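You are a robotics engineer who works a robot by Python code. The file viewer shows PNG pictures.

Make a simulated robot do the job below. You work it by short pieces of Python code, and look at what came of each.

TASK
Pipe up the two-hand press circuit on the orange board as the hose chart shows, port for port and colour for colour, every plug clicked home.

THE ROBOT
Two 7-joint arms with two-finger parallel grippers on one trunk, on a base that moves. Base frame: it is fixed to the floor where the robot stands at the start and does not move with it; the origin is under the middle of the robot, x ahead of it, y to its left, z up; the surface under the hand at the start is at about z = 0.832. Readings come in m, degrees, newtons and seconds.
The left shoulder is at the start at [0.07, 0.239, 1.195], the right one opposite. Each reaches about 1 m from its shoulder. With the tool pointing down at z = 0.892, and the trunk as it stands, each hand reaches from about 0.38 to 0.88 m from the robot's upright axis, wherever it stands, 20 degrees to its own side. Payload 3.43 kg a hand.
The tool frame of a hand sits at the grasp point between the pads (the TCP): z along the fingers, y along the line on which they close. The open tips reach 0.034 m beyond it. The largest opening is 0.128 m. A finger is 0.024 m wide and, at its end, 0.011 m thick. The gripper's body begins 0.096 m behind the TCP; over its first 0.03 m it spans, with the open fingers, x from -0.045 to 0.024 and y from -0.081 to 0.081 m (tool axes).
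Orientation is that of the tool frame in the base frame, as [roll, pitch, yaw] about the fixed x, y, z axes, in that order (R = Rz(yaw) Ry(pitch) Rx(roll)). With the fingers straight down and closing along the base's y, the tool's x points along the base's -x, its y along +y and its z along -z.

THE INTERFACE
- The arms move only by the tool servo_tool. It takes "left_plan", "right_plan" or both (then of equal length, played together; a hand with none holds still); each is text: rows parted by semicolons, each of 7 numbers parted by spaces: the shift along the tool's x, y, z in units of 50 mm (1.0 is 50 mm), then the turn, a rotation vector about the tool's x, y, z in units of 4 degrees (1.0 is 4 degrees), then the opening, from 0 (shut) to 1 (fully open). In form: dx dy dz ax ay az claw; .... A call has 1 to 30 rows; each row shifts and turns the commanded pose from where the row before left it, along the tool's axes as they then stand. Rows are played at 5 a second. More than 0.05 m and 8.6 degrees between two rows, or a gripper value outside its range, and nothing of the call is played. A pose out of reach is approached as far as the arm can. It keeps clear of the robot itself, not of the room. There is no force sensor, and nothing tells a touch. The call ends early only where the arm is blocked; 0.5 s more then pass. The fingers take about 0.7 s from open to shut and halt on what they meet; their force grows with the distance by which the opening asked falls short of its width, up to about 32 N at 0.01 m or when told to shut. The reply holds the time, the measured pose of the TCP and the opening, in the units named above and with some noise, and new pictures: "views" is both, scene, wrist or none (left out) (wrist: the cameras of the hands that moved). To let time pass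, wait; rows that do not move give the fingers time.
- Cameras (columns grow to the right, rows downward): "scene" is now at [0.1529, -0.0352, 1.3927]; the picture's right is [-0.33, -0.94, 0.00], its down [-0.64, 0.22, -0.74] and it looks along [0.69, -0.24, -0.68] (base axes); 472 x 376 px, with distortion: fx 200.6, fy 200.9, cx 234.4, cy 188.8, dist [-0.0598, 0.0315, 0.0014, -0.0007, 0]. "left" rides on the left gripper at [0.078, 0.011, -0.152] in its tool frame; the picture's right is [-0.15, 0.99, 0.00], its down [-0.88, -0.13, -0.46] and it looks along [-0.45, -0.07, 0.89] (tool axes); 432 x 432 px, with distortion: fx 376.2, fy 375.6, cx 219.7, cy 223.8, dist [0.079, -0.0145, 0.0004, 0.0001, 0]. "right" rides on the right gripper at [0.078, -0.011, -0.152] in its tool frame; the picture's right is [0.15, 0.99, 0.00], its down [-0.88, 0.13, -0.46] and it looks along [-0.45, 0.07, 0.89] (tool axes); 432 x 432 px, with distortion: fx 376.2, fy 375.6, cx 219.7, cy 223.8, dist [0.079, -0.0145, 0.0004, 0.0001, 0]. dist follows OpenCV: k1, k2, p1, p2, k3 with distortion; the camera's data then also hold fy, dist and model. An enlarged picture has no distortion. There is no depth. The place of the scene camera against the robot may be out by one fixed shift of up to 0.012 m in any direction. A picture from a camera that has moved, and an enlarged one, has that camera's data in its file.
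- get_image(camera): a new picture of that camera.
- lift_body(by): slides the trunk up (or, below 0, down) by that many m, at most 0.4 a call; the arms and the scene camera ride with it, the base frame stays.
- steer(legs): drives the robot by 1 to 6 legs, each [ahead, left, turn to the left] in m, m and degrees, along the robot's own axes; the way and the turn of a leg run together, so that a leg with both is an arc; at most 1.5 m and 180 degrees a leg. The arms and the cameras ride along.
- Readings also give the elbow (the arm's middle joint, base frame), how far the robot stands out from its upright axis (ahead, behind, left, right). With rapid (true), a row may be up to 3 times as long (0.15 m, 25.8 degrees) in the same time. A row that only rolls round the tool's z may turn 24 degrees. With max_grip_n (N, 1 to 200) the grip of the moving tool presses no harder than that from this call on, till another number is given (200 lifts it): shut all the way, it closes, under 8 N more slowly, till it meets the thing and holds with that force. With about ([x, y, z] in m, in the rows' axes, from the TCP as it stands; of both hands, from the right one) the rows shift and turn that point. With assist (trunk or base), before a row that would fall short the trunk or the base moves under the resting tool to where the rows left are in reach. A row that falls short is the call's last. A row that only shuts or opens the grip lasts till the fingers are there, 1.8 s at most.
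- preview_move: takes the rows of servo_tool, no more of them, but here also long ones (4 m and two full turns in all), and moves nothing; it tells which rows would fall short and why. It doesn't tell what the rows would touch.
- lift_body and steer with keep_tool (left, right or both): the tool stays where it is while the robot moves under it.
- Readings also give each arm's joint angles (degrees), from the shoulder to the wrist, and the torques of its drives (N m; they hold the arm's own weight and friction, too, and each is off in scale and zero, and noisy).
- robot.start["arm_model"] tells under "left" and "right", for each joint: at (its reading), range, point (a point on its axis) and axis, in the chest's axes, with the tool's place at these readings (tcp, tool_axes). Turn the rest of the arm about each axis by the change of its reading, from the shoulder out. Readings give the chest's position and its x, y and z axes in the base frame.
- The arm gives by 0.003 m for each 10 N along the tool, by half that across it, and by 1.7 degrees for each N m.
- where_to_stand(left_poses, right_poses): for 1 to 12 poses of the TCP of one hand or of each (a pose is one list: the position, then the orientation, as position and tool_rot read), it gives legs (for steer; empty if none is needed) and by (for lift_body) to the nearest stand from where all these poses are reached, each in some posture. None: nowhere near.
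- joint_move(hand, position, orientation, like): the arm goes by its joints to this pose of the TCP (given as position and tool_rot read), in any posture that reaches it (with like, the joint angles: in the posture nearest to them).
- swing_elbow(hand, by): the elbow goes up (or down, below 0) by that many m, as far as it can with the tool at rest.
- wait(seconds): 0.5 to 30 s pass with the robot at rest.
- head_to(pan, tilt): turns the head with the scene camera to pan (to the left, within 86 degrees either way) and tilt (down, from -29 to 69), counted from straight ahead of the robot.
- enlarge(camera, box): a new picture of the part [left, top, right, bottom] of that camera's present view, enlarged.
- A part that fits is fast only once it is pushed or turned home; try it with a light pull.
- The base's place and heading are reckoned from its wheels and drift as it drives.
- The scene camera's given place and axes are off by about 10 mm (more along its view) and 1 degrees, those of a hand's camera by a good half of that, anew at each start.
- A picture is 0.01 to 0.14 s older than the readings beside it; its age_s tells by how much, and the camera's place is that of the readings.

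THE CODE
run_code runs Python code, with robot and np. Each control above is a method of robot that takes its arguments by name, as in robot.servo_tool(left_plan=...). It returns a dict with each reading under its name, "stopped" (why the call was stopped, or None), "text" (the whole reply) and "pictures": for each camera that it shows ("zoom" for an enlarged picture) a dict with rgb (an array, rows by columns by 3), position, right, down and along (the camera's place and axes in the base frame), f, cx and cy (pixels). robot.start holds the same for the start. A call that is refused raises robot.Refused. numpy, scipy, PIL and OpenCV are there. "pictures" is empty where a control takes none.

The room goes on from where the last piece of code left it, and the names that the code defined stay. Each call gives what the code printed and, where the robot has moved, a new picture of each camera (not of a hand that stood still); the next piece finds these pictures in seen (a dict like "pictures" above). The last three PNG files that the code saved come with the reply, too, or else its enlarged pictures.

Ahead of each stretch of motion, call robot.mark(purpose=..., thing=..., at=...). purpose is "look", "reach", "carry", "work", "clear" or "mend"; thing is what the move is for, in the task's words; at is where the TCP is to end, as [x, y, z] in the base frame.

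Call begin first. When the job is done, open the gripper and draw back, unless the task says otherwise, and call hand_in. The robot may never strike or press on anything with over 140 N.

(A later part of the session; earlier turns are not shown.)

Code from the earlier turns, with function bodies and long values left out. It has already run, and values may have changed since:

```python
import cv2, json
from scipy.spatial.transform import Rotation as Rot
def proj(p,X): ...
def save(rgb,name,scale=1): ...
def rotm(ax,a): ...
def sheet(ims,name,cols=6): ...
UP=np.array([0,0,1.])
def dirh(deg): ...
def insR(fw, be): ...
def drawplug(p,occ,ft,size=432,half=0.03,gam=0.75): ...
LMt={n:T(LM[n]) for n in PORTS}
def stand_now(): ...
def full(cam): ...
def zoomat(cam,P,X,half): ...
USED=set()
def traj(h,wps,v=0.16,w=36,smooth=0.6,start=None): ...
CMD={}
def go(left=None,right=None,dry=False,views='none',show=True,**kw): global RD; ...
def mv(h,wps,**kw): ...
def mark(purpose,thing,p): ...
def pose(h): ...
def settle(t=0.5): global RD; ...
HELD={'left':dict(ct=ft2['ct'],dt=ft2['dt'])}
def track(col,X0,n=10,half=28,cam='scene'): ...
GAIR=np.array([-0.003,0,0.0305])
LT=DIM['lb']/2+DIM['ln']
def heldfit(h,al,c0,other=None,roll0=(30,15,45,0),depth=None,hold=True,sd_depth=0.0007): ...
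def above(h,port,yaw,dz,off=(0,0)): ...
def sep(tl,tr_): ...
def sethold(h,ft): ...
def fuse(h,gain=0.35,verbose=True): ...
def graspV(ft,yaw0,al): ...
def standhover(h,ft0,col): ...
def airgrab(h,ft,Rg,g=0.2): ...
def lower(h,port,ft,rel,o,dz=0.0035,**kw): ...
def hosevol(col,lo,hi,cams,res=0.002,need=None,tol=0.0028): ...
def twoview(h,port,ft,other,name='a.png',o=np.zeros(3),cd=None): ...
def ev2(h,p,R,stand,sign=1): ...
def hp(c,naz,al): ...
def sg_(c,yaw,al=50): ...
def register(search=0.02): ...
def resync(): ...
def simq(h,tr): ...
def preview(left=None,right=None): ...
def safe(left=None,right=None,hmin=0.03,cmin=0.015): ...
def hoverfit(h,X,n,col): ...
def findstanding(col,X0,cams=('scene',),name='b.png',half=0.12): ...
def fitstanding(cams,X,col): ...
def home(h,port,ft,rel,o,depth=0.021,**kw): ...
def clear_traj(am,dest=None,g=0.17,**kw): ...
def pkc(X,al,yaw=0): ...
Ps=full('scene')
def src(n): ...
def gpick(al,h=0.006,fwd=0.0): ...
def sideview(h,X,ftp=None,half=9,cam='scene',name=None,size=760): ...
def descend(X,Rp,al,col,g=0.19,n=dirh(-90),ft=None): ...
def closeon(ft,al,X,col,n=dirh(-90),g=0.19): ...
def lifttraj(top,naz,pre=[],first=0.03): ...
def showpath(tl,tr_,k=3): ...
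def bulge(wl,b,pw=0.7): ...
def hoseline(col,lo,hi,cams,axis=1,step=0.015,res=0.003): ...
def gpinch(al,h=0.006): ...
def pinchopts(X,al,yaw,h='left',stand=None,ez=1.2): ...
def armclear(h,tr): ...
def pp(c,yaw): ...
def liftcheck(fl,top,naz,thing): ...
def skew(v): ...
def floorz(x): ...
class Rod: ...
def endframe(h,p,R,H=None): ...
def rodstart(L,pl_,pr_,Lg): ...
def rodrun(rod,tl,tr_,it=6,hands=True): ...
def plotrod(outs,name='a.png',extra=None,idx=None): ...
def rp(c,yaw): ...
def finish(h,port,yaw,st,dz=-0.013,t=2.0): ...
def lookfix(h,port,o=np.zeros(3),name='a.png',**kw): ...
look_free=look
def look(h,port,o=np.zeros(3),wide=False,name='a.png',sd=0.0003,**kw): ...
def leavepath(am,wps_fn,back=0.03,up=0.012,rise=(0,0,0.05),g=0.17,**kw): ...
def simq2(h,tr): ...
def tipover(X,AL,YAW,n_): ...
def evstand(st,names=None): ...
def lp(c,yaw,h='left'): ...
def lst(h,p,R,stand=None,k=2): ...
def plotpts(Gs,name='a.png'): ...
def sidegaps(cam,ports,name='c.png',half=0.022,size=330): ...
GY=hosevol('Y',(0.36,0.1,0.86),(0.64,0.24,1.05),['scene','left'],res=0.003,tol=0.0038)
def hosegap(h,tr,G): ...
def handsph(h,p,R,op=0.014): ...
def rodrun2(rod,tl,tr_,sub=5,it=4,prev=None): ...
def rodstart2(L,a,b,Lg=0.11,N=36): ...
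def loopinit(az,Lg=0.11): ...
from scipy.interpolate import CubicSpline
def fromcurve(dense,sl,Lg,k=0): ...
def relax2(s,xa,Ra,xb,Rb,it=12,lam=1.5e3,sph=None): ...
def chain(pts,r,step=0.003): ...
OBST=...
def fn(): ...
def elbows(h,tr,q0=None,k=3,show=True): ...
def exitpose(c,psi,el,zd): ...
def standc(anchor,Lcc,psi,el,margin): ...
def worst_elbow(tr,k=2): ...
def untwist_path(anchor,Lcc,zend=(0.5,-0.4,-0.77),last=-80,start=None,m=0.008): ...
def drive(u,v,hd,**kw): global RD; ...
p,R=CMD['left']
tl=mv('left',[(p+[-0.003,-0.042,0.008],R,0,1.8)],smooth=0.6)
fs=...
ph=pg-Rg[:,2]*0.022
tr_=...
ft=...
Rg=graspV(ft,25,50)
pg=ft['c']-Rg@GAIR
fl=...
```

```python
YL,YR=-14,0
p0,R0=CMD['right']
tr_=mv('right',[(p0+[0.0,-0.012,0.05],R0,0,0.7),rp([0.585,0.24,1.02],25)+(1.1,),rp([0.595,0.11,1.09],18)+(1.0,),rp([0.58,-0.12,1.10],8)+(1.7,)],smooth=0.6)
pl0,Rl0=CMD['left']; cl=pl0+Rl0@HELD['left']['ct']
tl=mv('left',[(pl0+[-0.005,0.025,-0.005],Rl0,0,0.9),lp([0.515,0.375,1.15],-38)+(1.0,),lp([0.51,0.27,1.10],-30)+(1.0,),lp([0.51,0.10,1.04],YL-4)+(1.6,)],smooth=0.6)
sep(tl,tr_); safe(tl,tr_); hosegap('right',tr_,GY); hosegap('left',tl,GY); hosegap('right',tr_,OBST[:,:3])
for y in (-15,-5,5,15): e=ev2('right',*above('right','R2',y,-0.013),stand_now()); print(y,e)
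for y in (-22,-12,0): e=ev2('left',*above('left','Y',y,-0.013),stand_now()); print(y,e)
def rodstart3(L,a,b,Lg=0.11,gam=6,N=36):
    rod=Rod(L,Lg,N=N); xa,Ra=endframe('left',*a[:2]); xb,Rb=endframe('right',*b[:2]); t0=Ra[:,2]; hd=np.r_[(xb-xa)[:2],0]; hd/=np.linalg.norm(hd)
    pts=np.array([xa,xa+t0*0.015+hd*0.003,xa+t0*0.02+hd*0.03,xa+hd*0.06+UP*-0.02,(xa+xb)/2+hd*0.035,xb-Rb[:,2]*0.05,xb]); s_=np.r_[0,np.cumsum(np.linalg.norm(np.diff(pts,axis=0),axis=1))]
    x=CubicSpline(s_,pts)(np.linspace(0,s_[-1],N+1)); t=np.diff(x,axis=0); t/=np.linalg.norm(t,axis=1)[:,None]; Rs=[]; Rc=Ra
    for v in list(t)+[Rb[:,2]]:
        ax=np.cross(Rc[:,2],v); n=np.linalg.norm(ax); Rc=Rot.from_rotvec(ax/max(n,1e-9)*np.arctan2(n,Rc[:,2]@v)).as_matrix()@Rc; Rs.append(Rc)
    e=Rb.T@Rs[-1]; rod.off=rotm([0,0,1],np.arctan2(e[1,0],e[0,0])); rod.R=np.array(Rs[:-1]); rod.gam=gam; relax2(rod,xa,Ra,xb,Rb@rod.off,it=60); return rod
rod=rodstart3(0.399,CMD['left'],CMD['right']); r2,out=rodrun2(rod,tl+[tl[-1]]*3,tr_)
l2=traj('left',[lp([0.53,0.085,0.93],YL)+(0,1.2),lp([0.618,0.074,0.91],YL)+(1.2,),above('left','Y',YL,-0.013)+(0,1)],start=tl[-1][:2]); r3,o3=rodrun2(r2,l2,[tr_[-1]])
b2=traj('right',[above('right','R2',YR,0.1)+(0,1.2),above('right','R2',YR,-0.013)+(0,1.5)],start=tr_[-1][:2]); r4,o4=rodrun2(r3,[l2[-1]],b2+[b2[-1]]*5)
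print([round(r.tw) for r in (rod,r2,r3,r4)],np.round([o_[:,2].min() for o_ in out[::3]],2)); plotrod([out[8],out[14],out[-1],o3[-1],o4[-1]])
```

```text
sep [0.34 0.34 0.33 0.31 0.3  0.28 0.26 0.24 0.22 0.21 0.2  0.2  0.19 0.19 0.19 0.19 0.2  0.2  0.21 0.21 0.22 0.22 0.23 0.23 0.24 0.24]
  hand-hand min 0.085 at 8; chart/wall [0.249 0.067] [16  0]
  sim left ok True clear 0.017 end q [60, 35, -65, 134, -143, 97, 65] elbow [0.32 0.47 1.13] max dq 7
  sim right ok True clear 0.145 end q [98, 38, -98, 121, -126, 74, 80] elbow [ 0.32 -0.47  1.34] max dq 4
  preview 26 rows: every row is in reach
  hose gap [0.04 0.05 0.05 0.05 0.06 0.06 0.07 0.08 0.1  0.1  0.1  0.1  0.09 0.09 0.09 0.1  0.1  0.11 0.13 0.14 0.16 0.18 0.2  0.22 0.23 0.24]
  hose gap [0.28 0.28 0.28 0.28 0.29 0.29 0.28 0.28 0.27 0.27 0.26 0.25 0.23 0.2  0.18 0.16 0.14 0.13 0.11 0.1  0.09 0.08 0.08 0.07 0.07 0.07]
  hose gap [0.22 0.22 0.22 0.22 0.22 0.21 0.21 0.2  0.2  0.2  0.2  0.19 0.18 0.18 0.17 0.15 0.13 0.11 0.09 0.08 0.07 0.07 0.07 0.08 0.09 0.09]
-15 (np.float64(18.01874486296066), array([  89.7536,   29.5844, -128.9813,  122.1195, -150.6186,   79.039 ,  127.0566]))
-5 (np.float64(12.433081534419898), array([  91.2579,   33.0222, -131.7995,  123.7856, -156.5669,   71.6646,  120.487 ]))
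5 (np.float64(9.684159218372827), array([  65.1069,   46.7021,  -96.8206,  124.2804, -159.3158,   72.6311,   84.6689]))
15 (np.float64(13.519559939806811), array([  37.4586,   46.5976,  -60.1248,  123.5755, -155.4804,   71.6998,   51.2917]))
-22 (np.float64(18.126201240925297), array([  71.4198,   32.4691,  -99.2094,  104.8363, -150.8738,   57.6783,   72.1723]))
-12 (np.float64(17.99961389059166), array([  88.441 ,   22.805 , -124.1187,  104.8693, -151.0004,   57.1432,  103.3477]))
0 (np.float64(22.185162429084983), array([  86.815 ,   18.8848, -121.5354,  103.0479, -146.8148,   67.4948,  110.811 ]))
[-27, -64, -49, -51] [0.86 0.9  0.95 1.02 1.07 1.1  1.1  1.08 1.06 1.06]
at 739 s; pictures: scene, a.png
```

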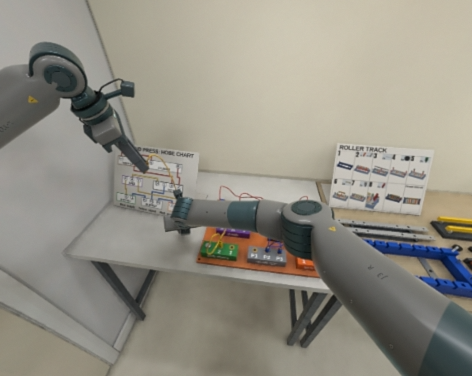

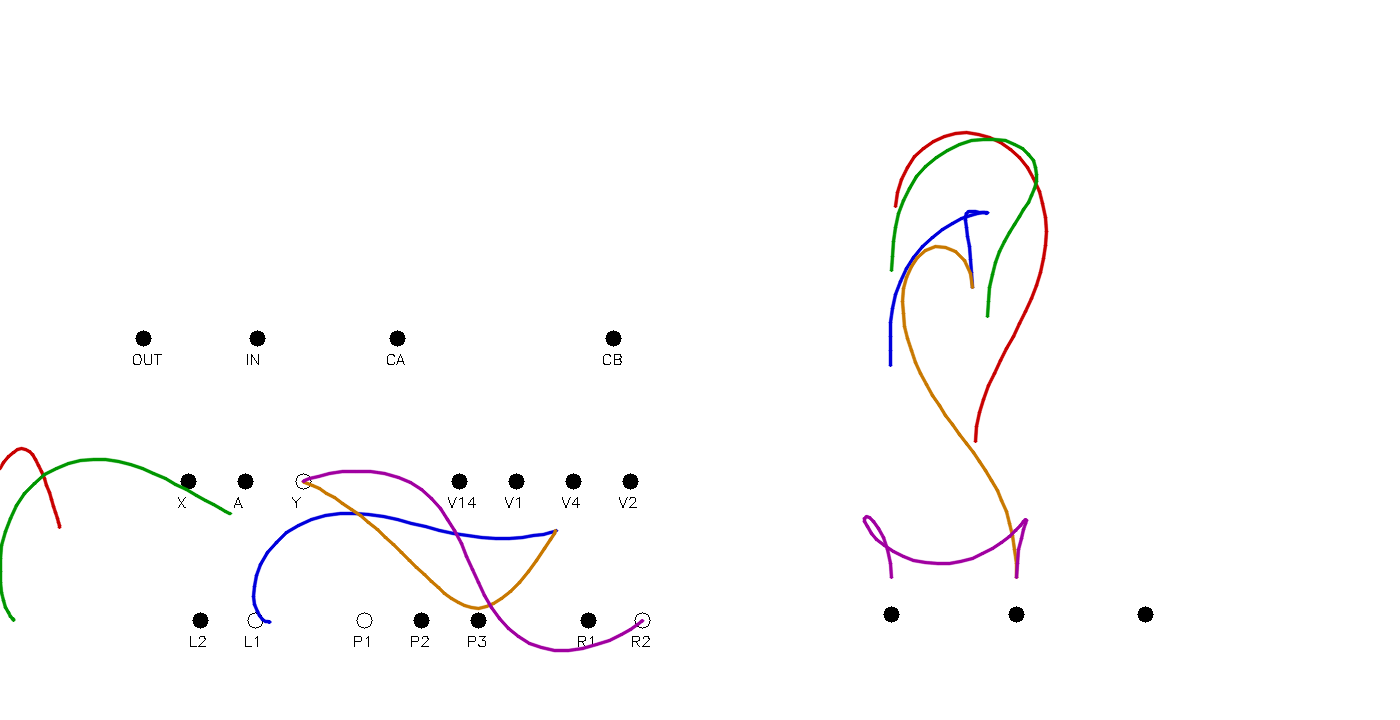

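```python
tl=mv('left',[(pl0+[0.0,0.005,0.0],Rl0,0,0.9),lp([0.52,0.335,1.16],-28)+(1.0,),lp([0.515,0.25,1.10],-24)+(1.0,),lp([0.51,0.095,1.04],YL-4)+(1.6,)],smooth=0.6)
sep(tl,tr_)
if safe(tl,tr_,cmin=0.028):
    mark('carry','yellow hose to AND port Y and right button 2',above('left','Y',YL,0.02)[0]); go(left=tl,right=tr_); settle(); fuse('right',0.5); fuse('left',0.5)
    z=zoomat('scene',full('scene'),np.array([0.56,0.0,0.95]),50); save(z['rgb'],'b.png',1.8)
    GY1=hosevol('Y',(0.50,-0.12,0.9),(0.66,0.13,1.05),['left','right'],res=0.002,tol=0.0032); GB1=hosevol('B',(0.48,-0.16,0.9),(0.66,0.03,1.06),['left','right'],res=0.002,tol=0.0032); plotpts([(GY1,(200,160,0)),(GB1,(0,0,220))])
```

```text
sep [0.34 0.34 0.33 0.31 0.3  0.28 0.26 0.24 0.22 0.2  0.18 0.17 0.17 0.16 0.17 0.17 0.18 0.18 0.19 0.2  0.2  0.21 0.22 0.23 0.23 0.23]
  hand-hand min 0.057 at 10; chart/wall [0.249 0.067] [16  0]
  sim left ok True clear 0.033 end q [61, 34, -66, 134, -143, 97, 65] elbow [0.32 0.47 1.13] max dq 6
  sim right ok True clear 0.145 end q [98, 38, -98, 121, -126, 74, 80] elbow [ 0.32 -0.47  1.34] max dq 4
  preview 26 rows: every row is in reach
  left at [0.4855 0.1013 1.0626] err mm [-0.3 -1.3 -0.6] deg [-0.11 -0.03  0.13] op 0.0127 q [60, 34, -65, 135, -144, 98, 66] elb [0.33 0.47 1.13]
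  right at [ 0.5616 -0.1264  1.1266] err mm [-0.2 -4.   0. ] deg [0.12 0.18 0.17] op 0.0128 q [98, 38, -98, 122, -126, 75, 81] elb [ 0.33 -0.47  1.34]
  fuse right cam [-0.6 -1.5 -0.4] read [-0.2 -1.5 -1.1] deg [0.1  0.17 0.09]
  fuse left cam [-0.3 -1.3 -0.5] read [ 0.4 -0.5 -0.7] deg [-0.12 -0.03  0.13]
at 746 s; pictures: scene, right, left, b.png, a.png
```

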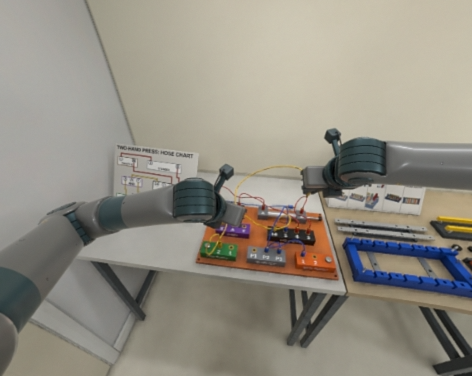

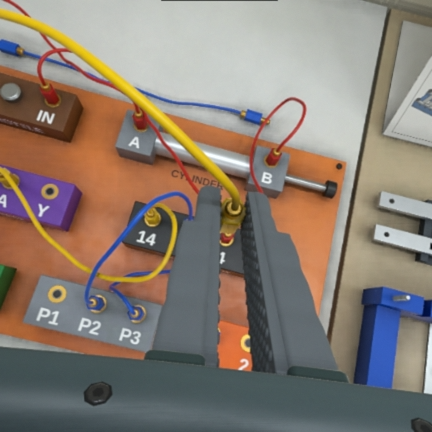

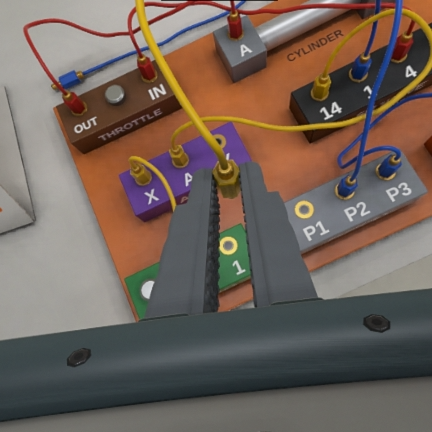

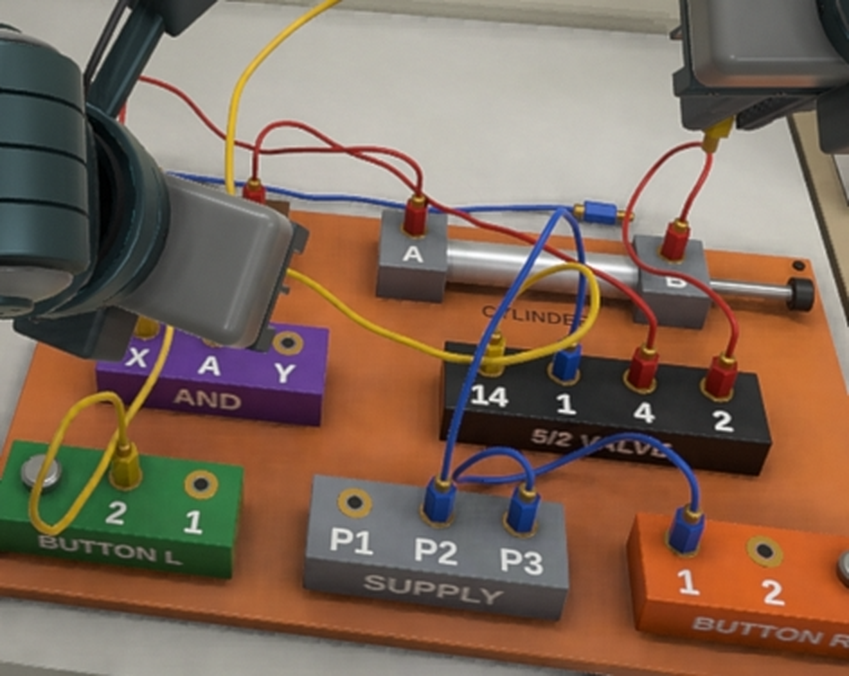

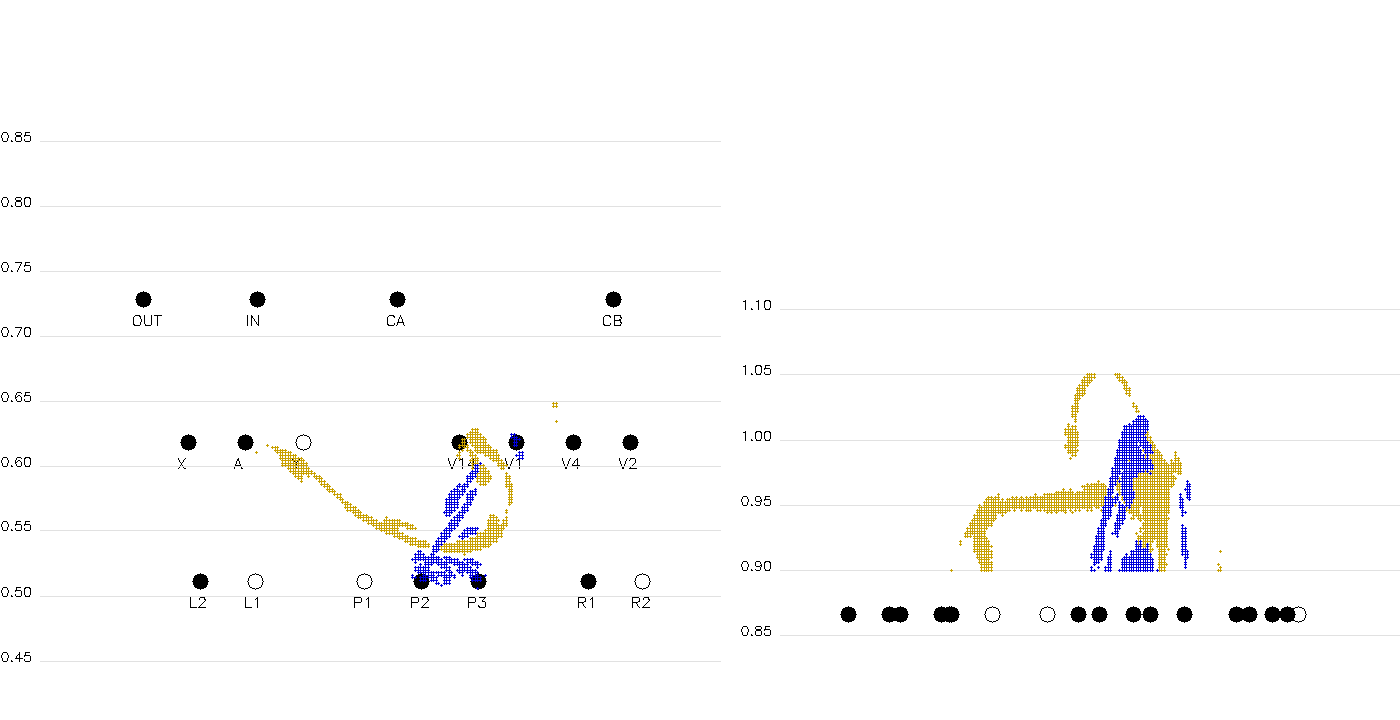

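```python
YL=-12; pl,Rl=above('left','Y',YL,0.011)
tl=mv('left',[lp([0.535,0.09,0.965],YL-2)+(0.8,),lp([0.565,0.084,0.908],YL)+(0.7,),(pl,Rl,0,1.1)],smooth=0.5)
GYs=GY1[(GY1[:,2]>0.94)&(GY1[:,2]<0.97)&(GY1[:,1]>-0.02)]; hosegap('left',tl,GYs); hosegap('left',tl,GY[GY[:,1]>0.14])
if safe(left=tl):
    mark('carry','yellow plug to AND port Y',pl); go(left=tl); settle(); fuse('left',0.5)
    ft,rel,o=look('left','Y')
    zr=zoomat('right',full('right'),LMt['Y']+UP*0.03,55); save(zr['rgb'],'b.png',1.4)
```

```text
hose gap [ 0.1   0.09  0.08  0.06  0.05  0.04  0.04  0.03  0.03  0.02  0.02  0.01  0.   -0.   -0.   -0.  ]
  hose gap [0.08 0.08 0.06 0.06 0.05 0.04 0.04 0.03 0.02 0.02 0.02 0.02 0.03 0.03 0.03 0.03]
  hand-hand min 0.128 at 15; chart/wall [0.22  0.443] [15  0]
  sim left ok True clear 0.152 end q [53, 28, -72, 107, -157, 78, 62] elbow [0.32 0.42 1.07] max dq 3
  preview 16 rows: every row is in reach
  left at [0.5937 0.0782 0.9213] err mm [ 0.4 -1.3 -2.6] deg [ 0.26 -0.09 -0.28] op 0.0126 q [54, 28, -72, 108, -158, 79, 63] elb [0.32 0.43 1.07]
  fuse left cam [ 0.5 -1.1 -2.7] read [ 0.5 -2.  -1.3] deg [ 0.28 -0.09 -0.26]
   free/fixed score 0.58 0.56, free alpha 47.1
   left c [ 3.9 -0.  34.1] alpha 49.0 side 0.5 roll 57.2 score 0.56
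   rings [('Y', 0.35, 0.85)] res [ 0. -0.] sd [0.66 0.21 2.  ]
   board [-0.6  0.1  0. ] NOSE rel port mm [ 1.08 -1.08  8.27] axis tilt [0.1 0.3]
at 750 s; pictures: scene, left, a.png, b.png
```

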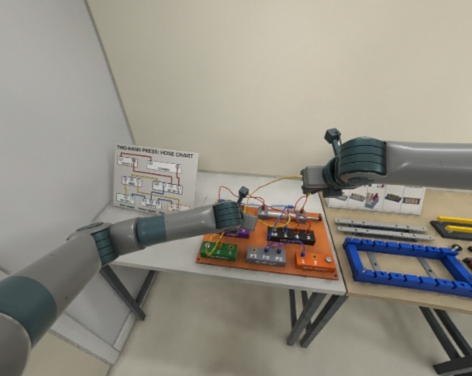

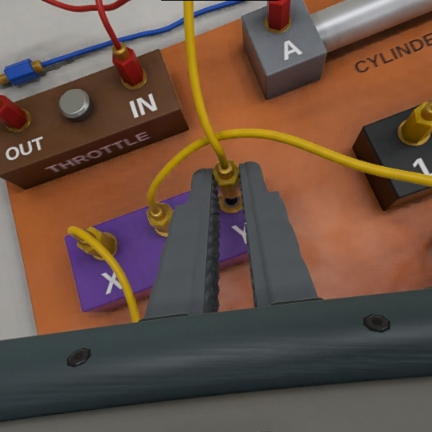

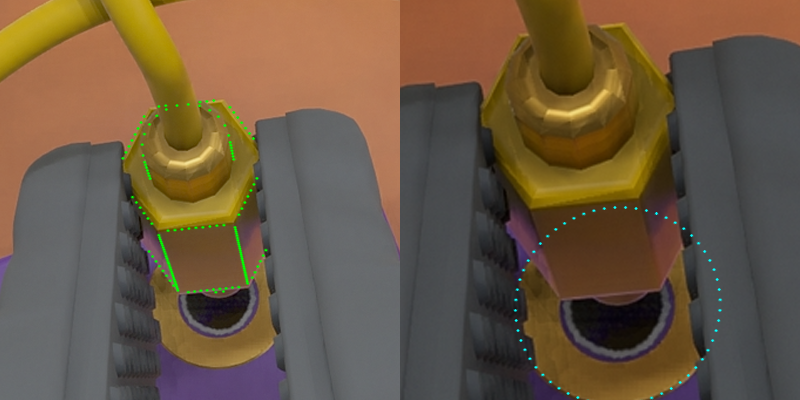

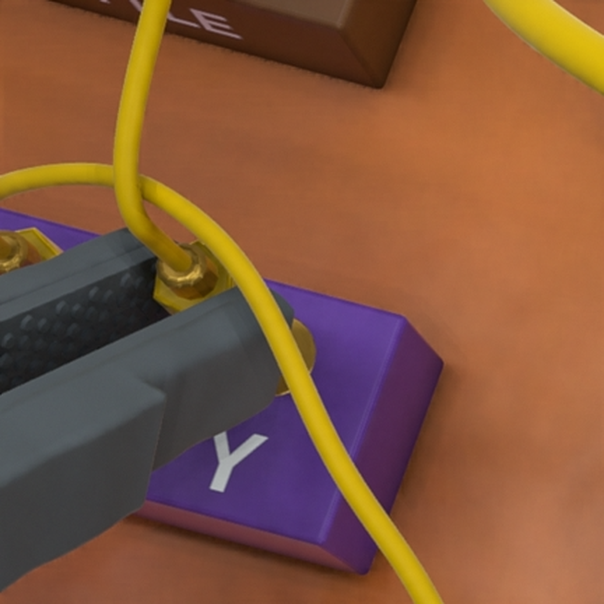

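```python
f1,rel1,o=look_free('left','Y',o,name=None)
z=f1['views'][0][0]; occ=f1['views'][0][1]
sheet([drawplug(z,occ,f1,640,half=0.016),drawplug(ft['views'][0][0],occ,ft,640,half=0.016)],'a.png',2)
```

```text
left c [ 3.6  0.1 34. ] alpha 47.2 side 1.0 roll 57.1 score 0.55 op 0.0126
   rings [('Y', 0.34, 0.85)] res [0. 0.] sd [0.66 0.21 2.  ]
   board [-0.6  0.1  0. ] NOSE rel port mm [ 0.04 -1.14  8.19] axis tilt [-1.8  0.2]
at 750 s; pictures: a.png
```

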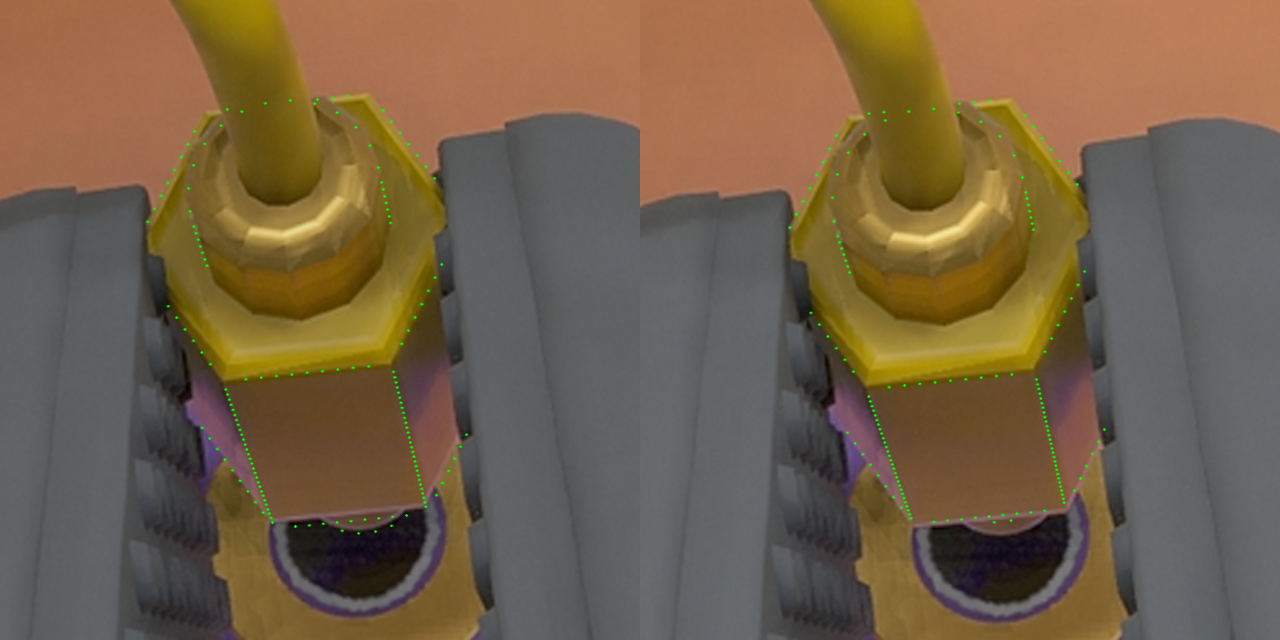

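```python
f1['dt']=0.75*f1['dt']+0.25*ft['dt']; f1['ct']=0.75*f1['ct']+0.25*ft['ct']; f1['al']=0.75*f1['al']+0.25*ft['al']; dmix=0.75*f1['R'][:,2]+0.25*ft['R'][:,2]; f1['R']=f1['R'].copy(); f1['R'][:,2]=dmix
ft,rel,o=lower('left','Y',f1,np.array([0.0003,-0.00112,0.0082]),o)
```

```text
left c [ 3.7  0.1 34.1] alpha 47.4 side 0.7 roll 57.3 score 0.58 op 0.0126
   rings [('Y', 0.43, 0.84)] res [0. 0.] sd [0.72 0.21 2.  ]
   board [-0.7 -0.1  0. ] NOSE rel port mm [-1.17  0.46  6.98] axis tilt [-0.3 -0.1]
at 752 s; pictures: scene, left, a.png
```

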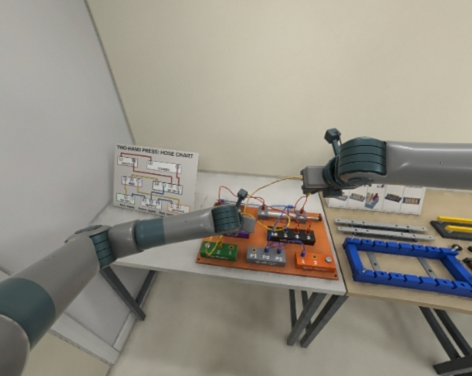

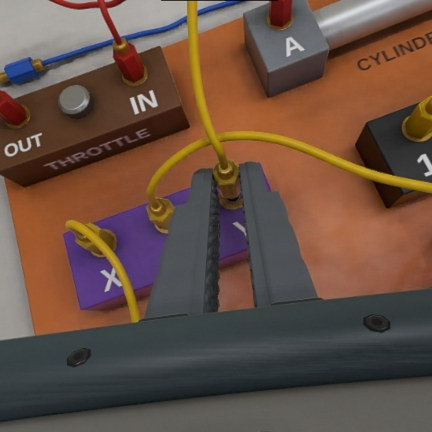

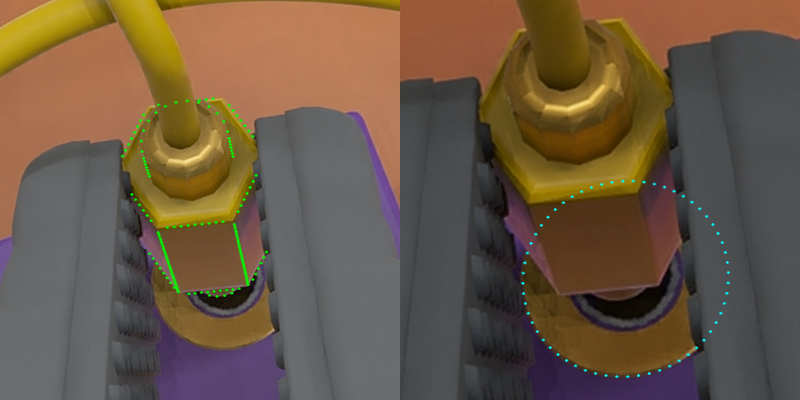

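```python
ftY,relY,oY=ft,rel.copy(),o.copy()
for other in ('scene','right'):
    try:
        r2,f2=twoview('left','Y',ft,other,name='tv_%s.png'%other,o=o)
    except Exception as e:
        print(other,'err',repr(e))
P=full('scene'); 
from PIL import Image
Image.fromarray(P['rgb']).resize((944,752)).save('s.png')
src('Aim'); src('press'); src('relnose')
```

```text
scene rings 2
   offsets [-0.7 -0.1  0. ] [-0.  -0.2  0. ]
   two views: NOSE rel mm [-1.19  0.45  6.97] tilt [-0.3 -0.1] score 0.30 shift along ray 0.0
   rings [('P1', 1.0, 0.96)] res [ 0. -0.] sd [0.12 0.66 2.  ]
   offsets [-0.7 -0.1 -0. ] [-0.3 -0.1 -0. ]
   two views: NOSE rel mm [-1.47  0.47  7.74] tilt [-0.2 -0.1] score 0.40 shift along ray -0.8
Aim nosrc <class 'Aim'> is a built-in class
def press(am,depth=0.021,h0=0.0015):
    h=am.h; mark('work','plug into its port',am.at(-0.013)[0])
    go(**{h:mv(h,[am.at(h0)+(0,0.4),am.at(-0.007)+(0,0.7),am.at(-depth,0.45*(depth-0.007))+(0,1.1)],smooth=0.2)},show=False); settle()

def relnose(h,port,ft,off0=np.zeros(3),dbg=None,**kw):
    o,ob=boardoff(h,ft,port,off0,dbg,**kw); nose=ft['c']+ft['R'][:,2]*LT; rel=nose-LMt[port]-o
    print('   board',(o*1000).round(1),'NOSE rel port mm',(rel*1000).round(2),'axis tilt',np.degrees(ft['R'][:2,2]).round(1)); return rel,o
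at 752 s; pictures: tv_scene.png, tv_right.png, s.png
```

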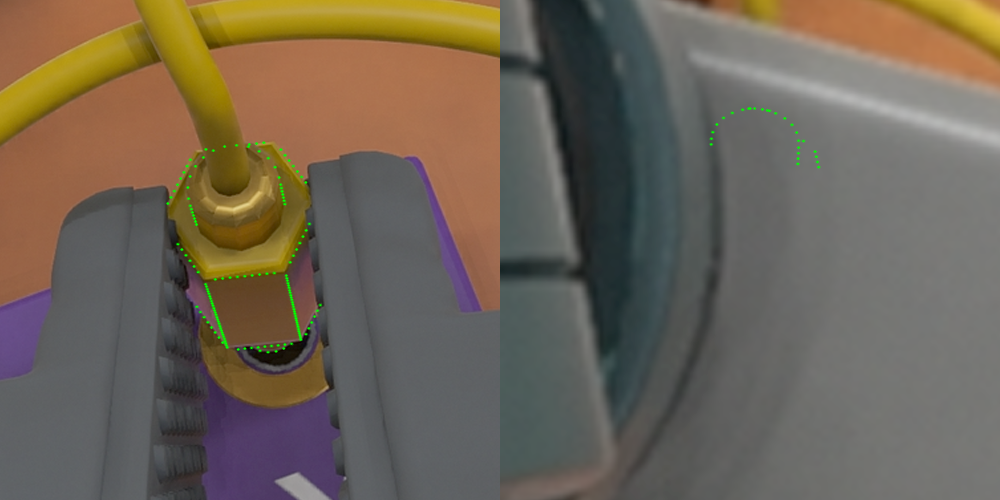

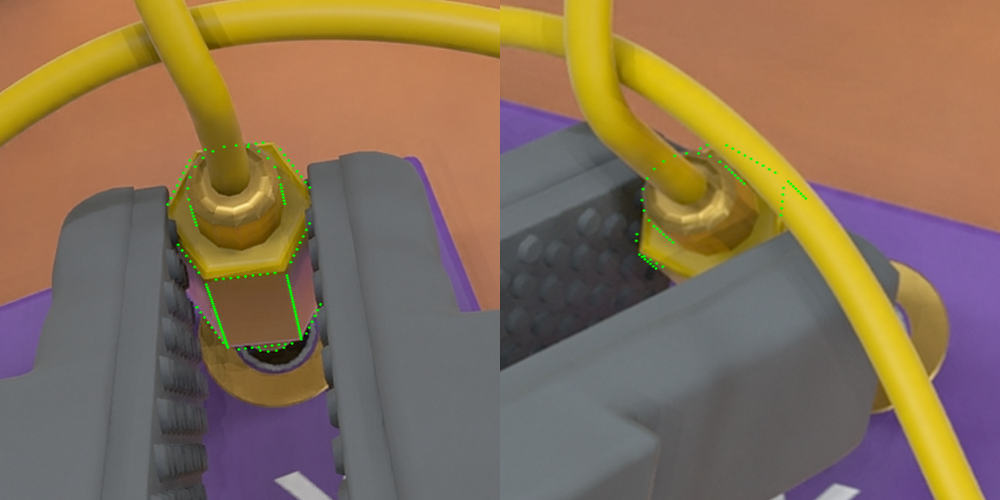

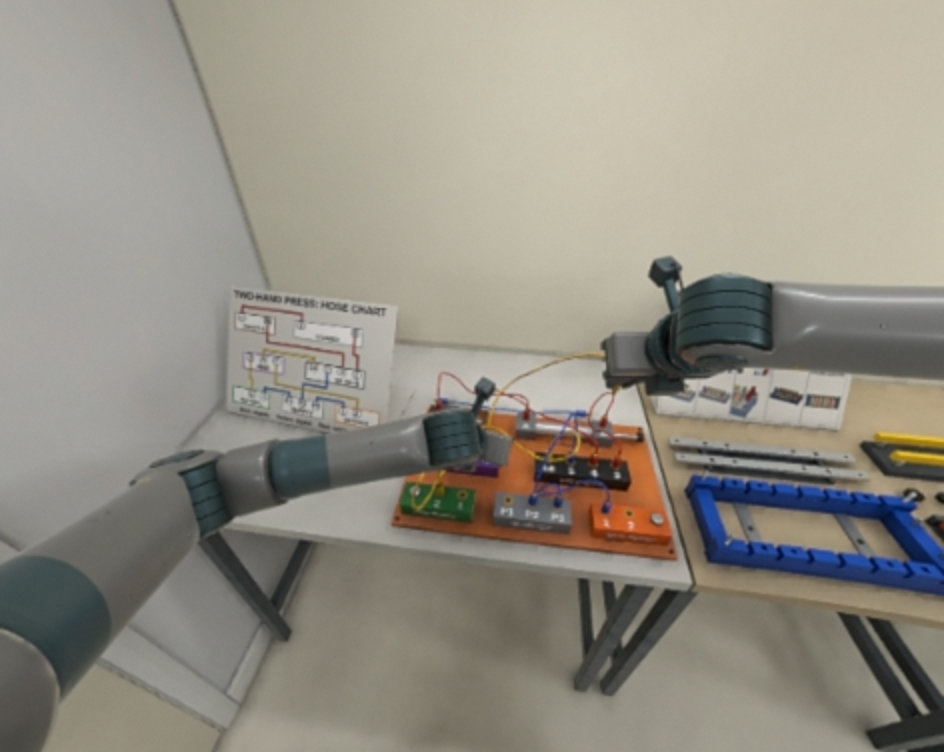

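```python
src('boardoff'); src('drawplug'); print(LT)
Pl=full('left'); Pr=full('right')
mid=(ft['c']+LMt['Y'])/2
ims=[]
ZZ={}
for cam,P,oo in (('left',Pl,o),('right',Pr,np.array([-0.0003,-0.0001,0]))):
    dep=(mid-P['position'])@P['along']; z=zoomat(cam,P,mid,P['f']*0.03/dep); ZZ[cam]=z
    im=cv2.resize(z['rgb'],(800,800),interpolation=cv2.INTER_CUBIC); k=800/z['rgb'].shape[0]
    for rr in (0.0091,0.0045):
        for q in (proj(z,LMt['Y']+oo+rr*np.array([dirh(a) for a in range(0,360,10)]))+0.5)*k-0.5: cv2.circle(im,(int(q[0]*16),int(q[1]*16)),16,(0,255,255),-1,cv2.LINE_AA,4)
    for s in np.arange(-0.016,0.03,0.002):
        q=(proj(z,ft['c']-o+oo+ft['R'][:,2]*s)+0.5)*k-0.5; cv2.circle(im,(int(q[0]*16),int(q[1]*16)),24 if abs(s)>1e-6 else 60,(255,0,0),-1,cv2.LINE_AA,4)
    ims.append(im); print(cam,z['rgb'].shape,z['position'].round(3))
Image.fromarray(np.hstack(ims)).save('a.png')
```

```text
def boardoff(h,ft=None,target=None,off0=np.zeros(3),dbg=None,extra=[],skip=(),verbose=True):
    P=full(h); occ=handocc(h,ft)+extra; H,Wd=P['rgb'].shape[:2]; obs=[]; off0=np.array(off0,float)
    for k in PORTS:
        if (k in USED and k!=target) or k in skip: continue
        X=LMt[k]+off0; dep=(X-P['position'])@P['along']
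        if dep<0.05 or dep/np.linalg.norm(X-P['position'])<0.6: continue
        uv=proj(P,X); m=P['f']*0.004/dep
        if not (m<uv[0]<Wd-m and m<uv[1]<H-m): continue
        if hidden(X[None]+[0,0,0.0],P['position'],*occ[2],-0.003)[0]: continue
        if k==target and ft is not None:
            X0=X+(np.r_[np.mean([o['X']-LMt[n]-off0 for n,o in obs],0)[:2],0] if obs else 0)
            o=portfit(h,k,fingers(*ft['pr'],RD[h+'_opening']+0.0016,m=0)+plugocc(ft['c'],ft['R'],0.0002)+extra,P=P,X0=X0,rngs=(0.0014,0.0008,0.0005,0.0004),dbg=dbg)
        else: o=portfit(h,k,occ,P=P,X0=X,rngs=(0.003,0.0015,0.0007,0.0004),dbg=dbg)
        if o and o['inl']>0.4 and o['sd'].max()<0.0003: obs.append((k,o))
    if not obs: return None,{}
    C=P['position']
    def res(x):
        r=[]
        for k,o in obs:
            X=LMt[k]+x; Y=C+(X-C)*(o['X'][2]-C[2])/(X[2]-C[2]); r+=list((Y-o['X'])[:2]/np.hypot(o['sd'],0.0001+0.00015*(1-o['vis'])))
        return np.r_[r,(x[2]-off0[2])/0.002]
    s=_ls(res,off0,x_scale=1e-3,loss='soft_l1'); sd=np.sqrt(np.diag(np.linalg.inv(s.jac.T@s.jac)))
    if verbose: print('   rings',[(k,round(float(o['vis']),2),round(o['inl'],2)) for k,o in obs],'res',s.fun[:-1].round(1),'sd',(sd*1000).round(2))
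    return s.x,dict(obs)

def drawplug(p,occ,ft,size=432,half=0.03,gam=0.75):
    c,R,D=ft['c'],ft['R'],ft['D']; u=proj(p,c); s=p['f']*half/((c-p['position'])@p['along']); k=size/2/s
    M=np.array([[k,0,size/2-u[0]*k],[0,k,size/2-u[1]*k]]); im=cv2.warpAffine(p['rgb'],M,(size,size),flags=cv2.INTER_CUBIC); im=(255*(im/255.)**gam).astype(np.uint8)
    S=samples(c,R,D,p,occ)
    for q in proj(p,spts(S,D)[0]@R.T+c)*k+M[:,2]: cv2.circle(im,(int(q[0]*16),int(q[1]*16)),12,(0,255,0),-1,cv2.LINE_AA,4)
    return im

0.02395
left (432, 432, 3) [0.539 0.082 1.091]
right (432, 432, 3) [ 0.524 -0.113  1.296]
at 752 s; pictures: a.png
```

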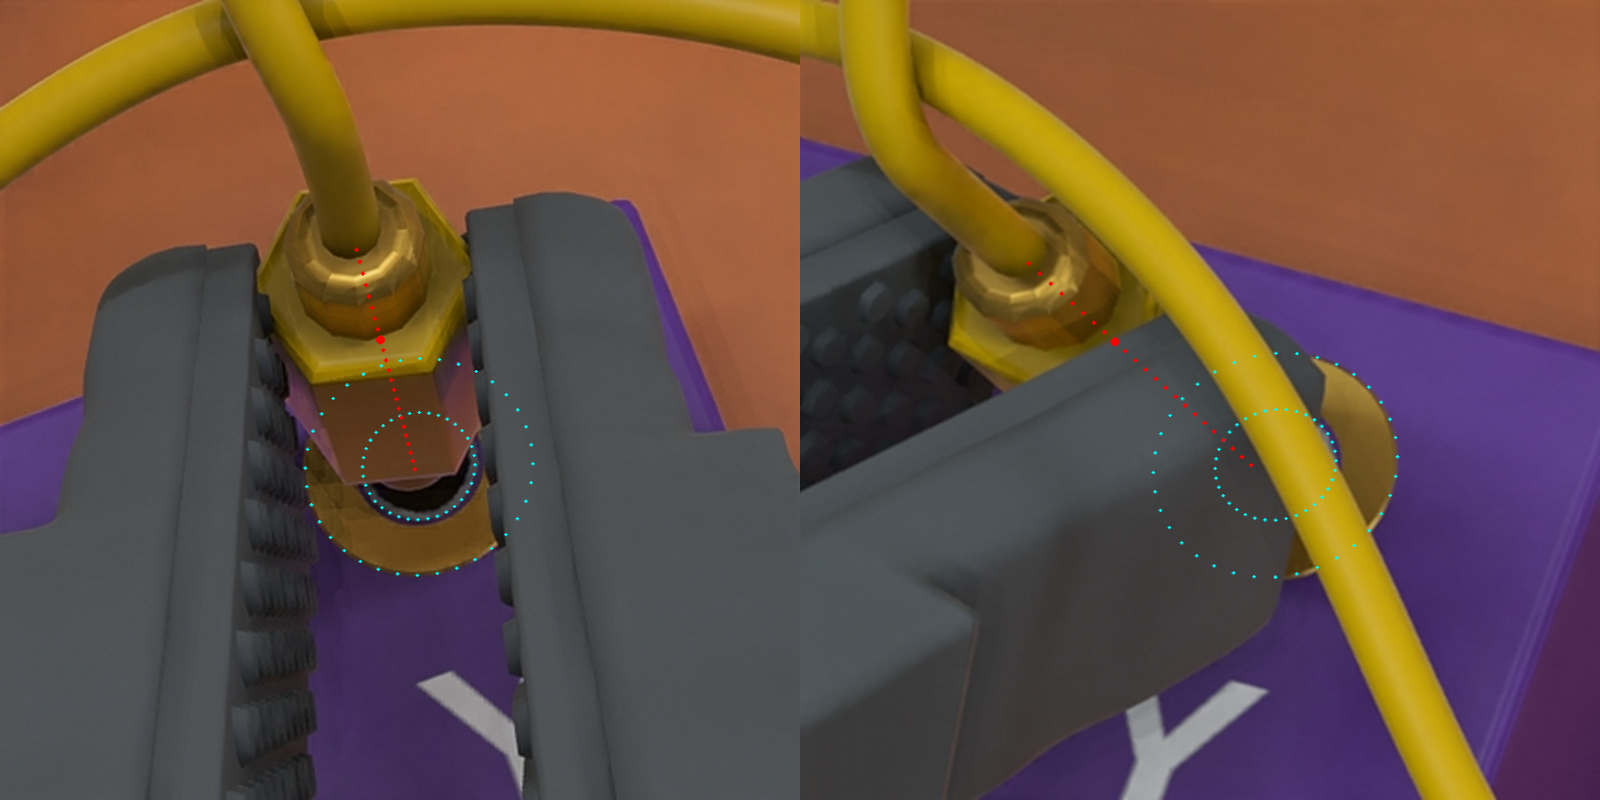

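```python
am,o,ok=home('left','Y',ftY,np.array([-0.0011,0.00045,0.0070]),oY)
```

```text
left c [ 3.6  0.  34.1] alpha 47.3 side 0.4 roll 58.3 score 0.50 op 0.0126
   rings [('Y', 0.28, 0.87)] res [-0.  0.] sd [0.8  0.24 2.  ]
   board [-0.5  0.5  0. ] NOSE rel port mm [  0.12  -0.04 -12.54] axis tilt [0.1 0.1]
   depth if on the port axis -12.3 mm (view 22 deg)
   left c [ 3.6  0.  34. ] alpha 47.2 side 0.4 roll 58.2 score 0.50 op 0.0126
   rings [('Y', 0.28, 0.9)] res [0. 0.] sd [0.76 0.24 2.  ]
   board [0.6 0.  0. ] NOSE rel port mm [  0.12   0.05 -12.86] axis tilt [-0.9  0.5]
   depth if on the port axis -12.3 mm (view 21 deg)
   rose mm [-0.  -0.3]
PRESSED
at 756 s; pictures: scene, left, a.png
```

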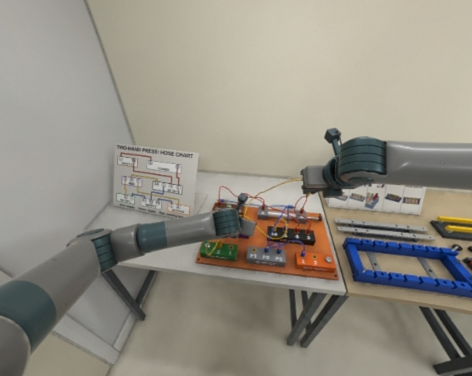

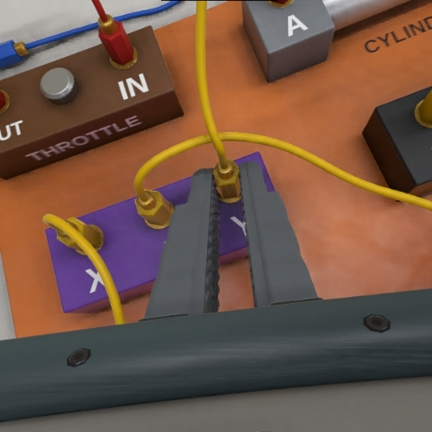

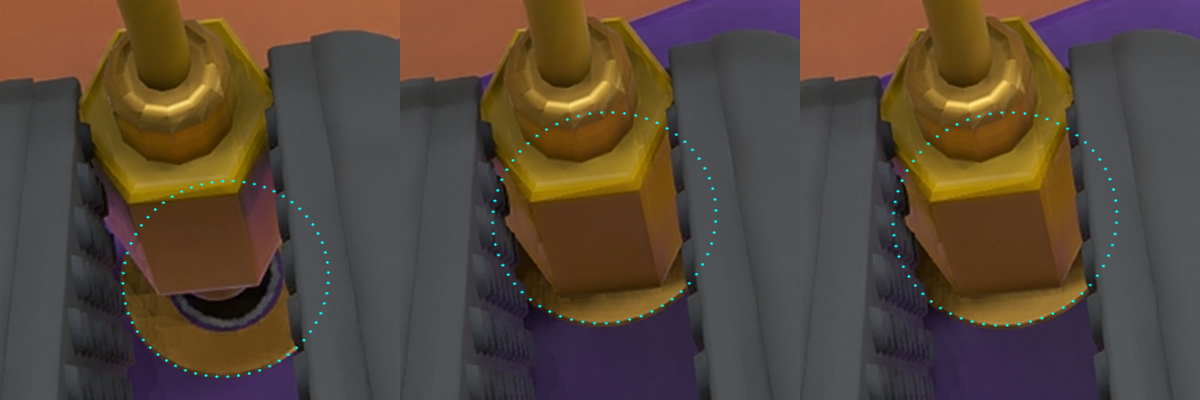

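```python
USED.add('Y')
Gy=hosevol('yellow',(0.45,-0.25,0.87),(0.76,0.14,1.22),['left','right','scene'],res=0.003,need=3)
Gb=hosevol('blue',(0.42,-0.25,0.87),(0.72,0.05,1.08),['right','scene'],res=0.003)
plotpts([(Gy,(200,180,0)),(Gb,(0,0,255))],'a.png')
Pr=full('right'); Image.fromarray(Pr['rgb']).resize((864,864),Image.BICUBIC).save('r.png')
Ps=full('scene'); z=zoomat('scene',Ps,np.array([[0.45,0.2,0.85],[0.45,-0.28,0.85],[0.75,0.0,1.15],[0.75,-0.28,0.85]]),4); Image.fromarray(z['rgb']).resize((z['rgb'].shape[1]*2,z['rgb'].shape[0]*2),Image.BICUBIC).save('s.png')
print(pose('left')[0],pose('right')[0])
```

```text
Traceback (most recent call last):
  File "code243", line 2, in <module>
    Gy=hosevol('yellow',(0.45,-0.25,0.87),(0.76,0.14,1.22),['left','right','scene'],res=0.003,need=3)
  File "code86", line 6, in hosevol
    dt=cv2.distanceTransform((~colmask(P['rgb'],col)).astype(np.uint8),cv2.DIST_L2,3); uv=proj(P,g); dep=(g-P['position'])@P['along']; H,Wd=dt.shape
                              ^^^^^^^^^^^^^^^^^^^^^^
TypeError: bad operand type for unary ~: 'NoneType'
at 756 s; pictures: none, as the robot has not moved
```

```python
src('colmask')
Gy=hosevol('y',(0.45,-0.25,0.87),(0.76,0.14,1.22),['left','right','scene'],res=0.003,need=3)
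Gb=hosevol('b',(0.42,-0.25,0.87),(0.72,0.05,1.08),['right','scene'],res=0.003)
plotpts([(Gy,(200,180,0)),(Gb,(0,0,255))],'a.png')
Pr=full('right'); Image.fromarray(Pr['rgb']).resize((864,864),Image.BICUBIC).save('r.png')
Ps=full('scene'); z=zoomat('scene',Ps,np.array([[0.45,0.2,0.85],[0.45,-0.28,0.85],[0.75,0.0,1.15],[0.75,-0.28,0.85]]),4); Image.fromarray(z['rgb']).resize((z['rgb'].shape[1]*2,z['rgb'].shape[0]*2),Image.BICUBIC).save('s.png')
print(pose('left')[0],pose('right')[0])
```

```text
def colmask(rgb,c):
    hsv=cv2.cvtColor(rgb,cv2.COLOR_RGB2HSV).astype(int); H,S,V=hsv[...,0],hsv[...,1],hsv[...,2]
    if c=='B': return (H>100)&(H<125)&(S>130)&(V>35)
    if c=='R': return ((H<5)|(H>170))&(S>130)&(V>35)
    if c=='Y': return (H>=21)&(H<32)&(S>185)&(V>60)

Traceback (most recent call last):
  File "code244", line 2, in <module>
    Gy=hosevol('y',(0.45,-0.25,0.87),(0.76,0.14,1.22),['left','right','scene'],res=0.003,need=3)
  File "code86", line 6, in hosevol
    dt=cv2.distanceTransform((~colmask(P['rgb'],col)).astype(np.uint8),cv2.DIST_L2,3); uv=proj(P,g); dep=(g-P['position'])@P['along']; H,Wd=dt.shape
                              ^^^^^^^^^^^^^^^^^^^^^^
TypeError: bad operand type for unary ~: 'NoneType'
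at 756 s; pictures: none, as the robot has not moved
```

```python
Gy=hosevol('Y',(0.45,-0.25,0.87),(0.76,0.14,1.22),['left','right','scene'],res=0.003,need=3)
Gy2=hosevol('Y',(0.45,-0.25,0.87),(0.76,0.14,1.22),['right','scene'],res=0.003)
Gb=hosevol('B',(0.42,-0.25,0.87),(0.72,0.05,1.08),['right','scene'],res=0.003)
plotpts([(Gy2,(255,230,150)),(Gy,(200,150,0)),(Gb,(0,0,255))],'a.png')
Pr=full('right'); Image.fromarray(Pr['rgb']).resize((864,864),Image.BICUBIC).save('r.png')
Ps=full('scene'); z=zoomat('scene',Ps,np.array([[0.45,0.2,0.85],[0.45,-0.28,0.85],[0.75,0.0,1.15],[0.75,-0.28,0.85]]),4); Image.fromarray(z['rgb']).resize((z['rgb'].shape[1]*2,z['rgb'].shape[0]*2),Image.BICUBIC).save('s.png')
print(pose('left')[0],pose('right')[0])
```

```text
[0.5943 0.0795 0.8999] [ 0.5615 -0.124   1.1264]
at 756 s; pictures: a.png, r.png, s.png
```

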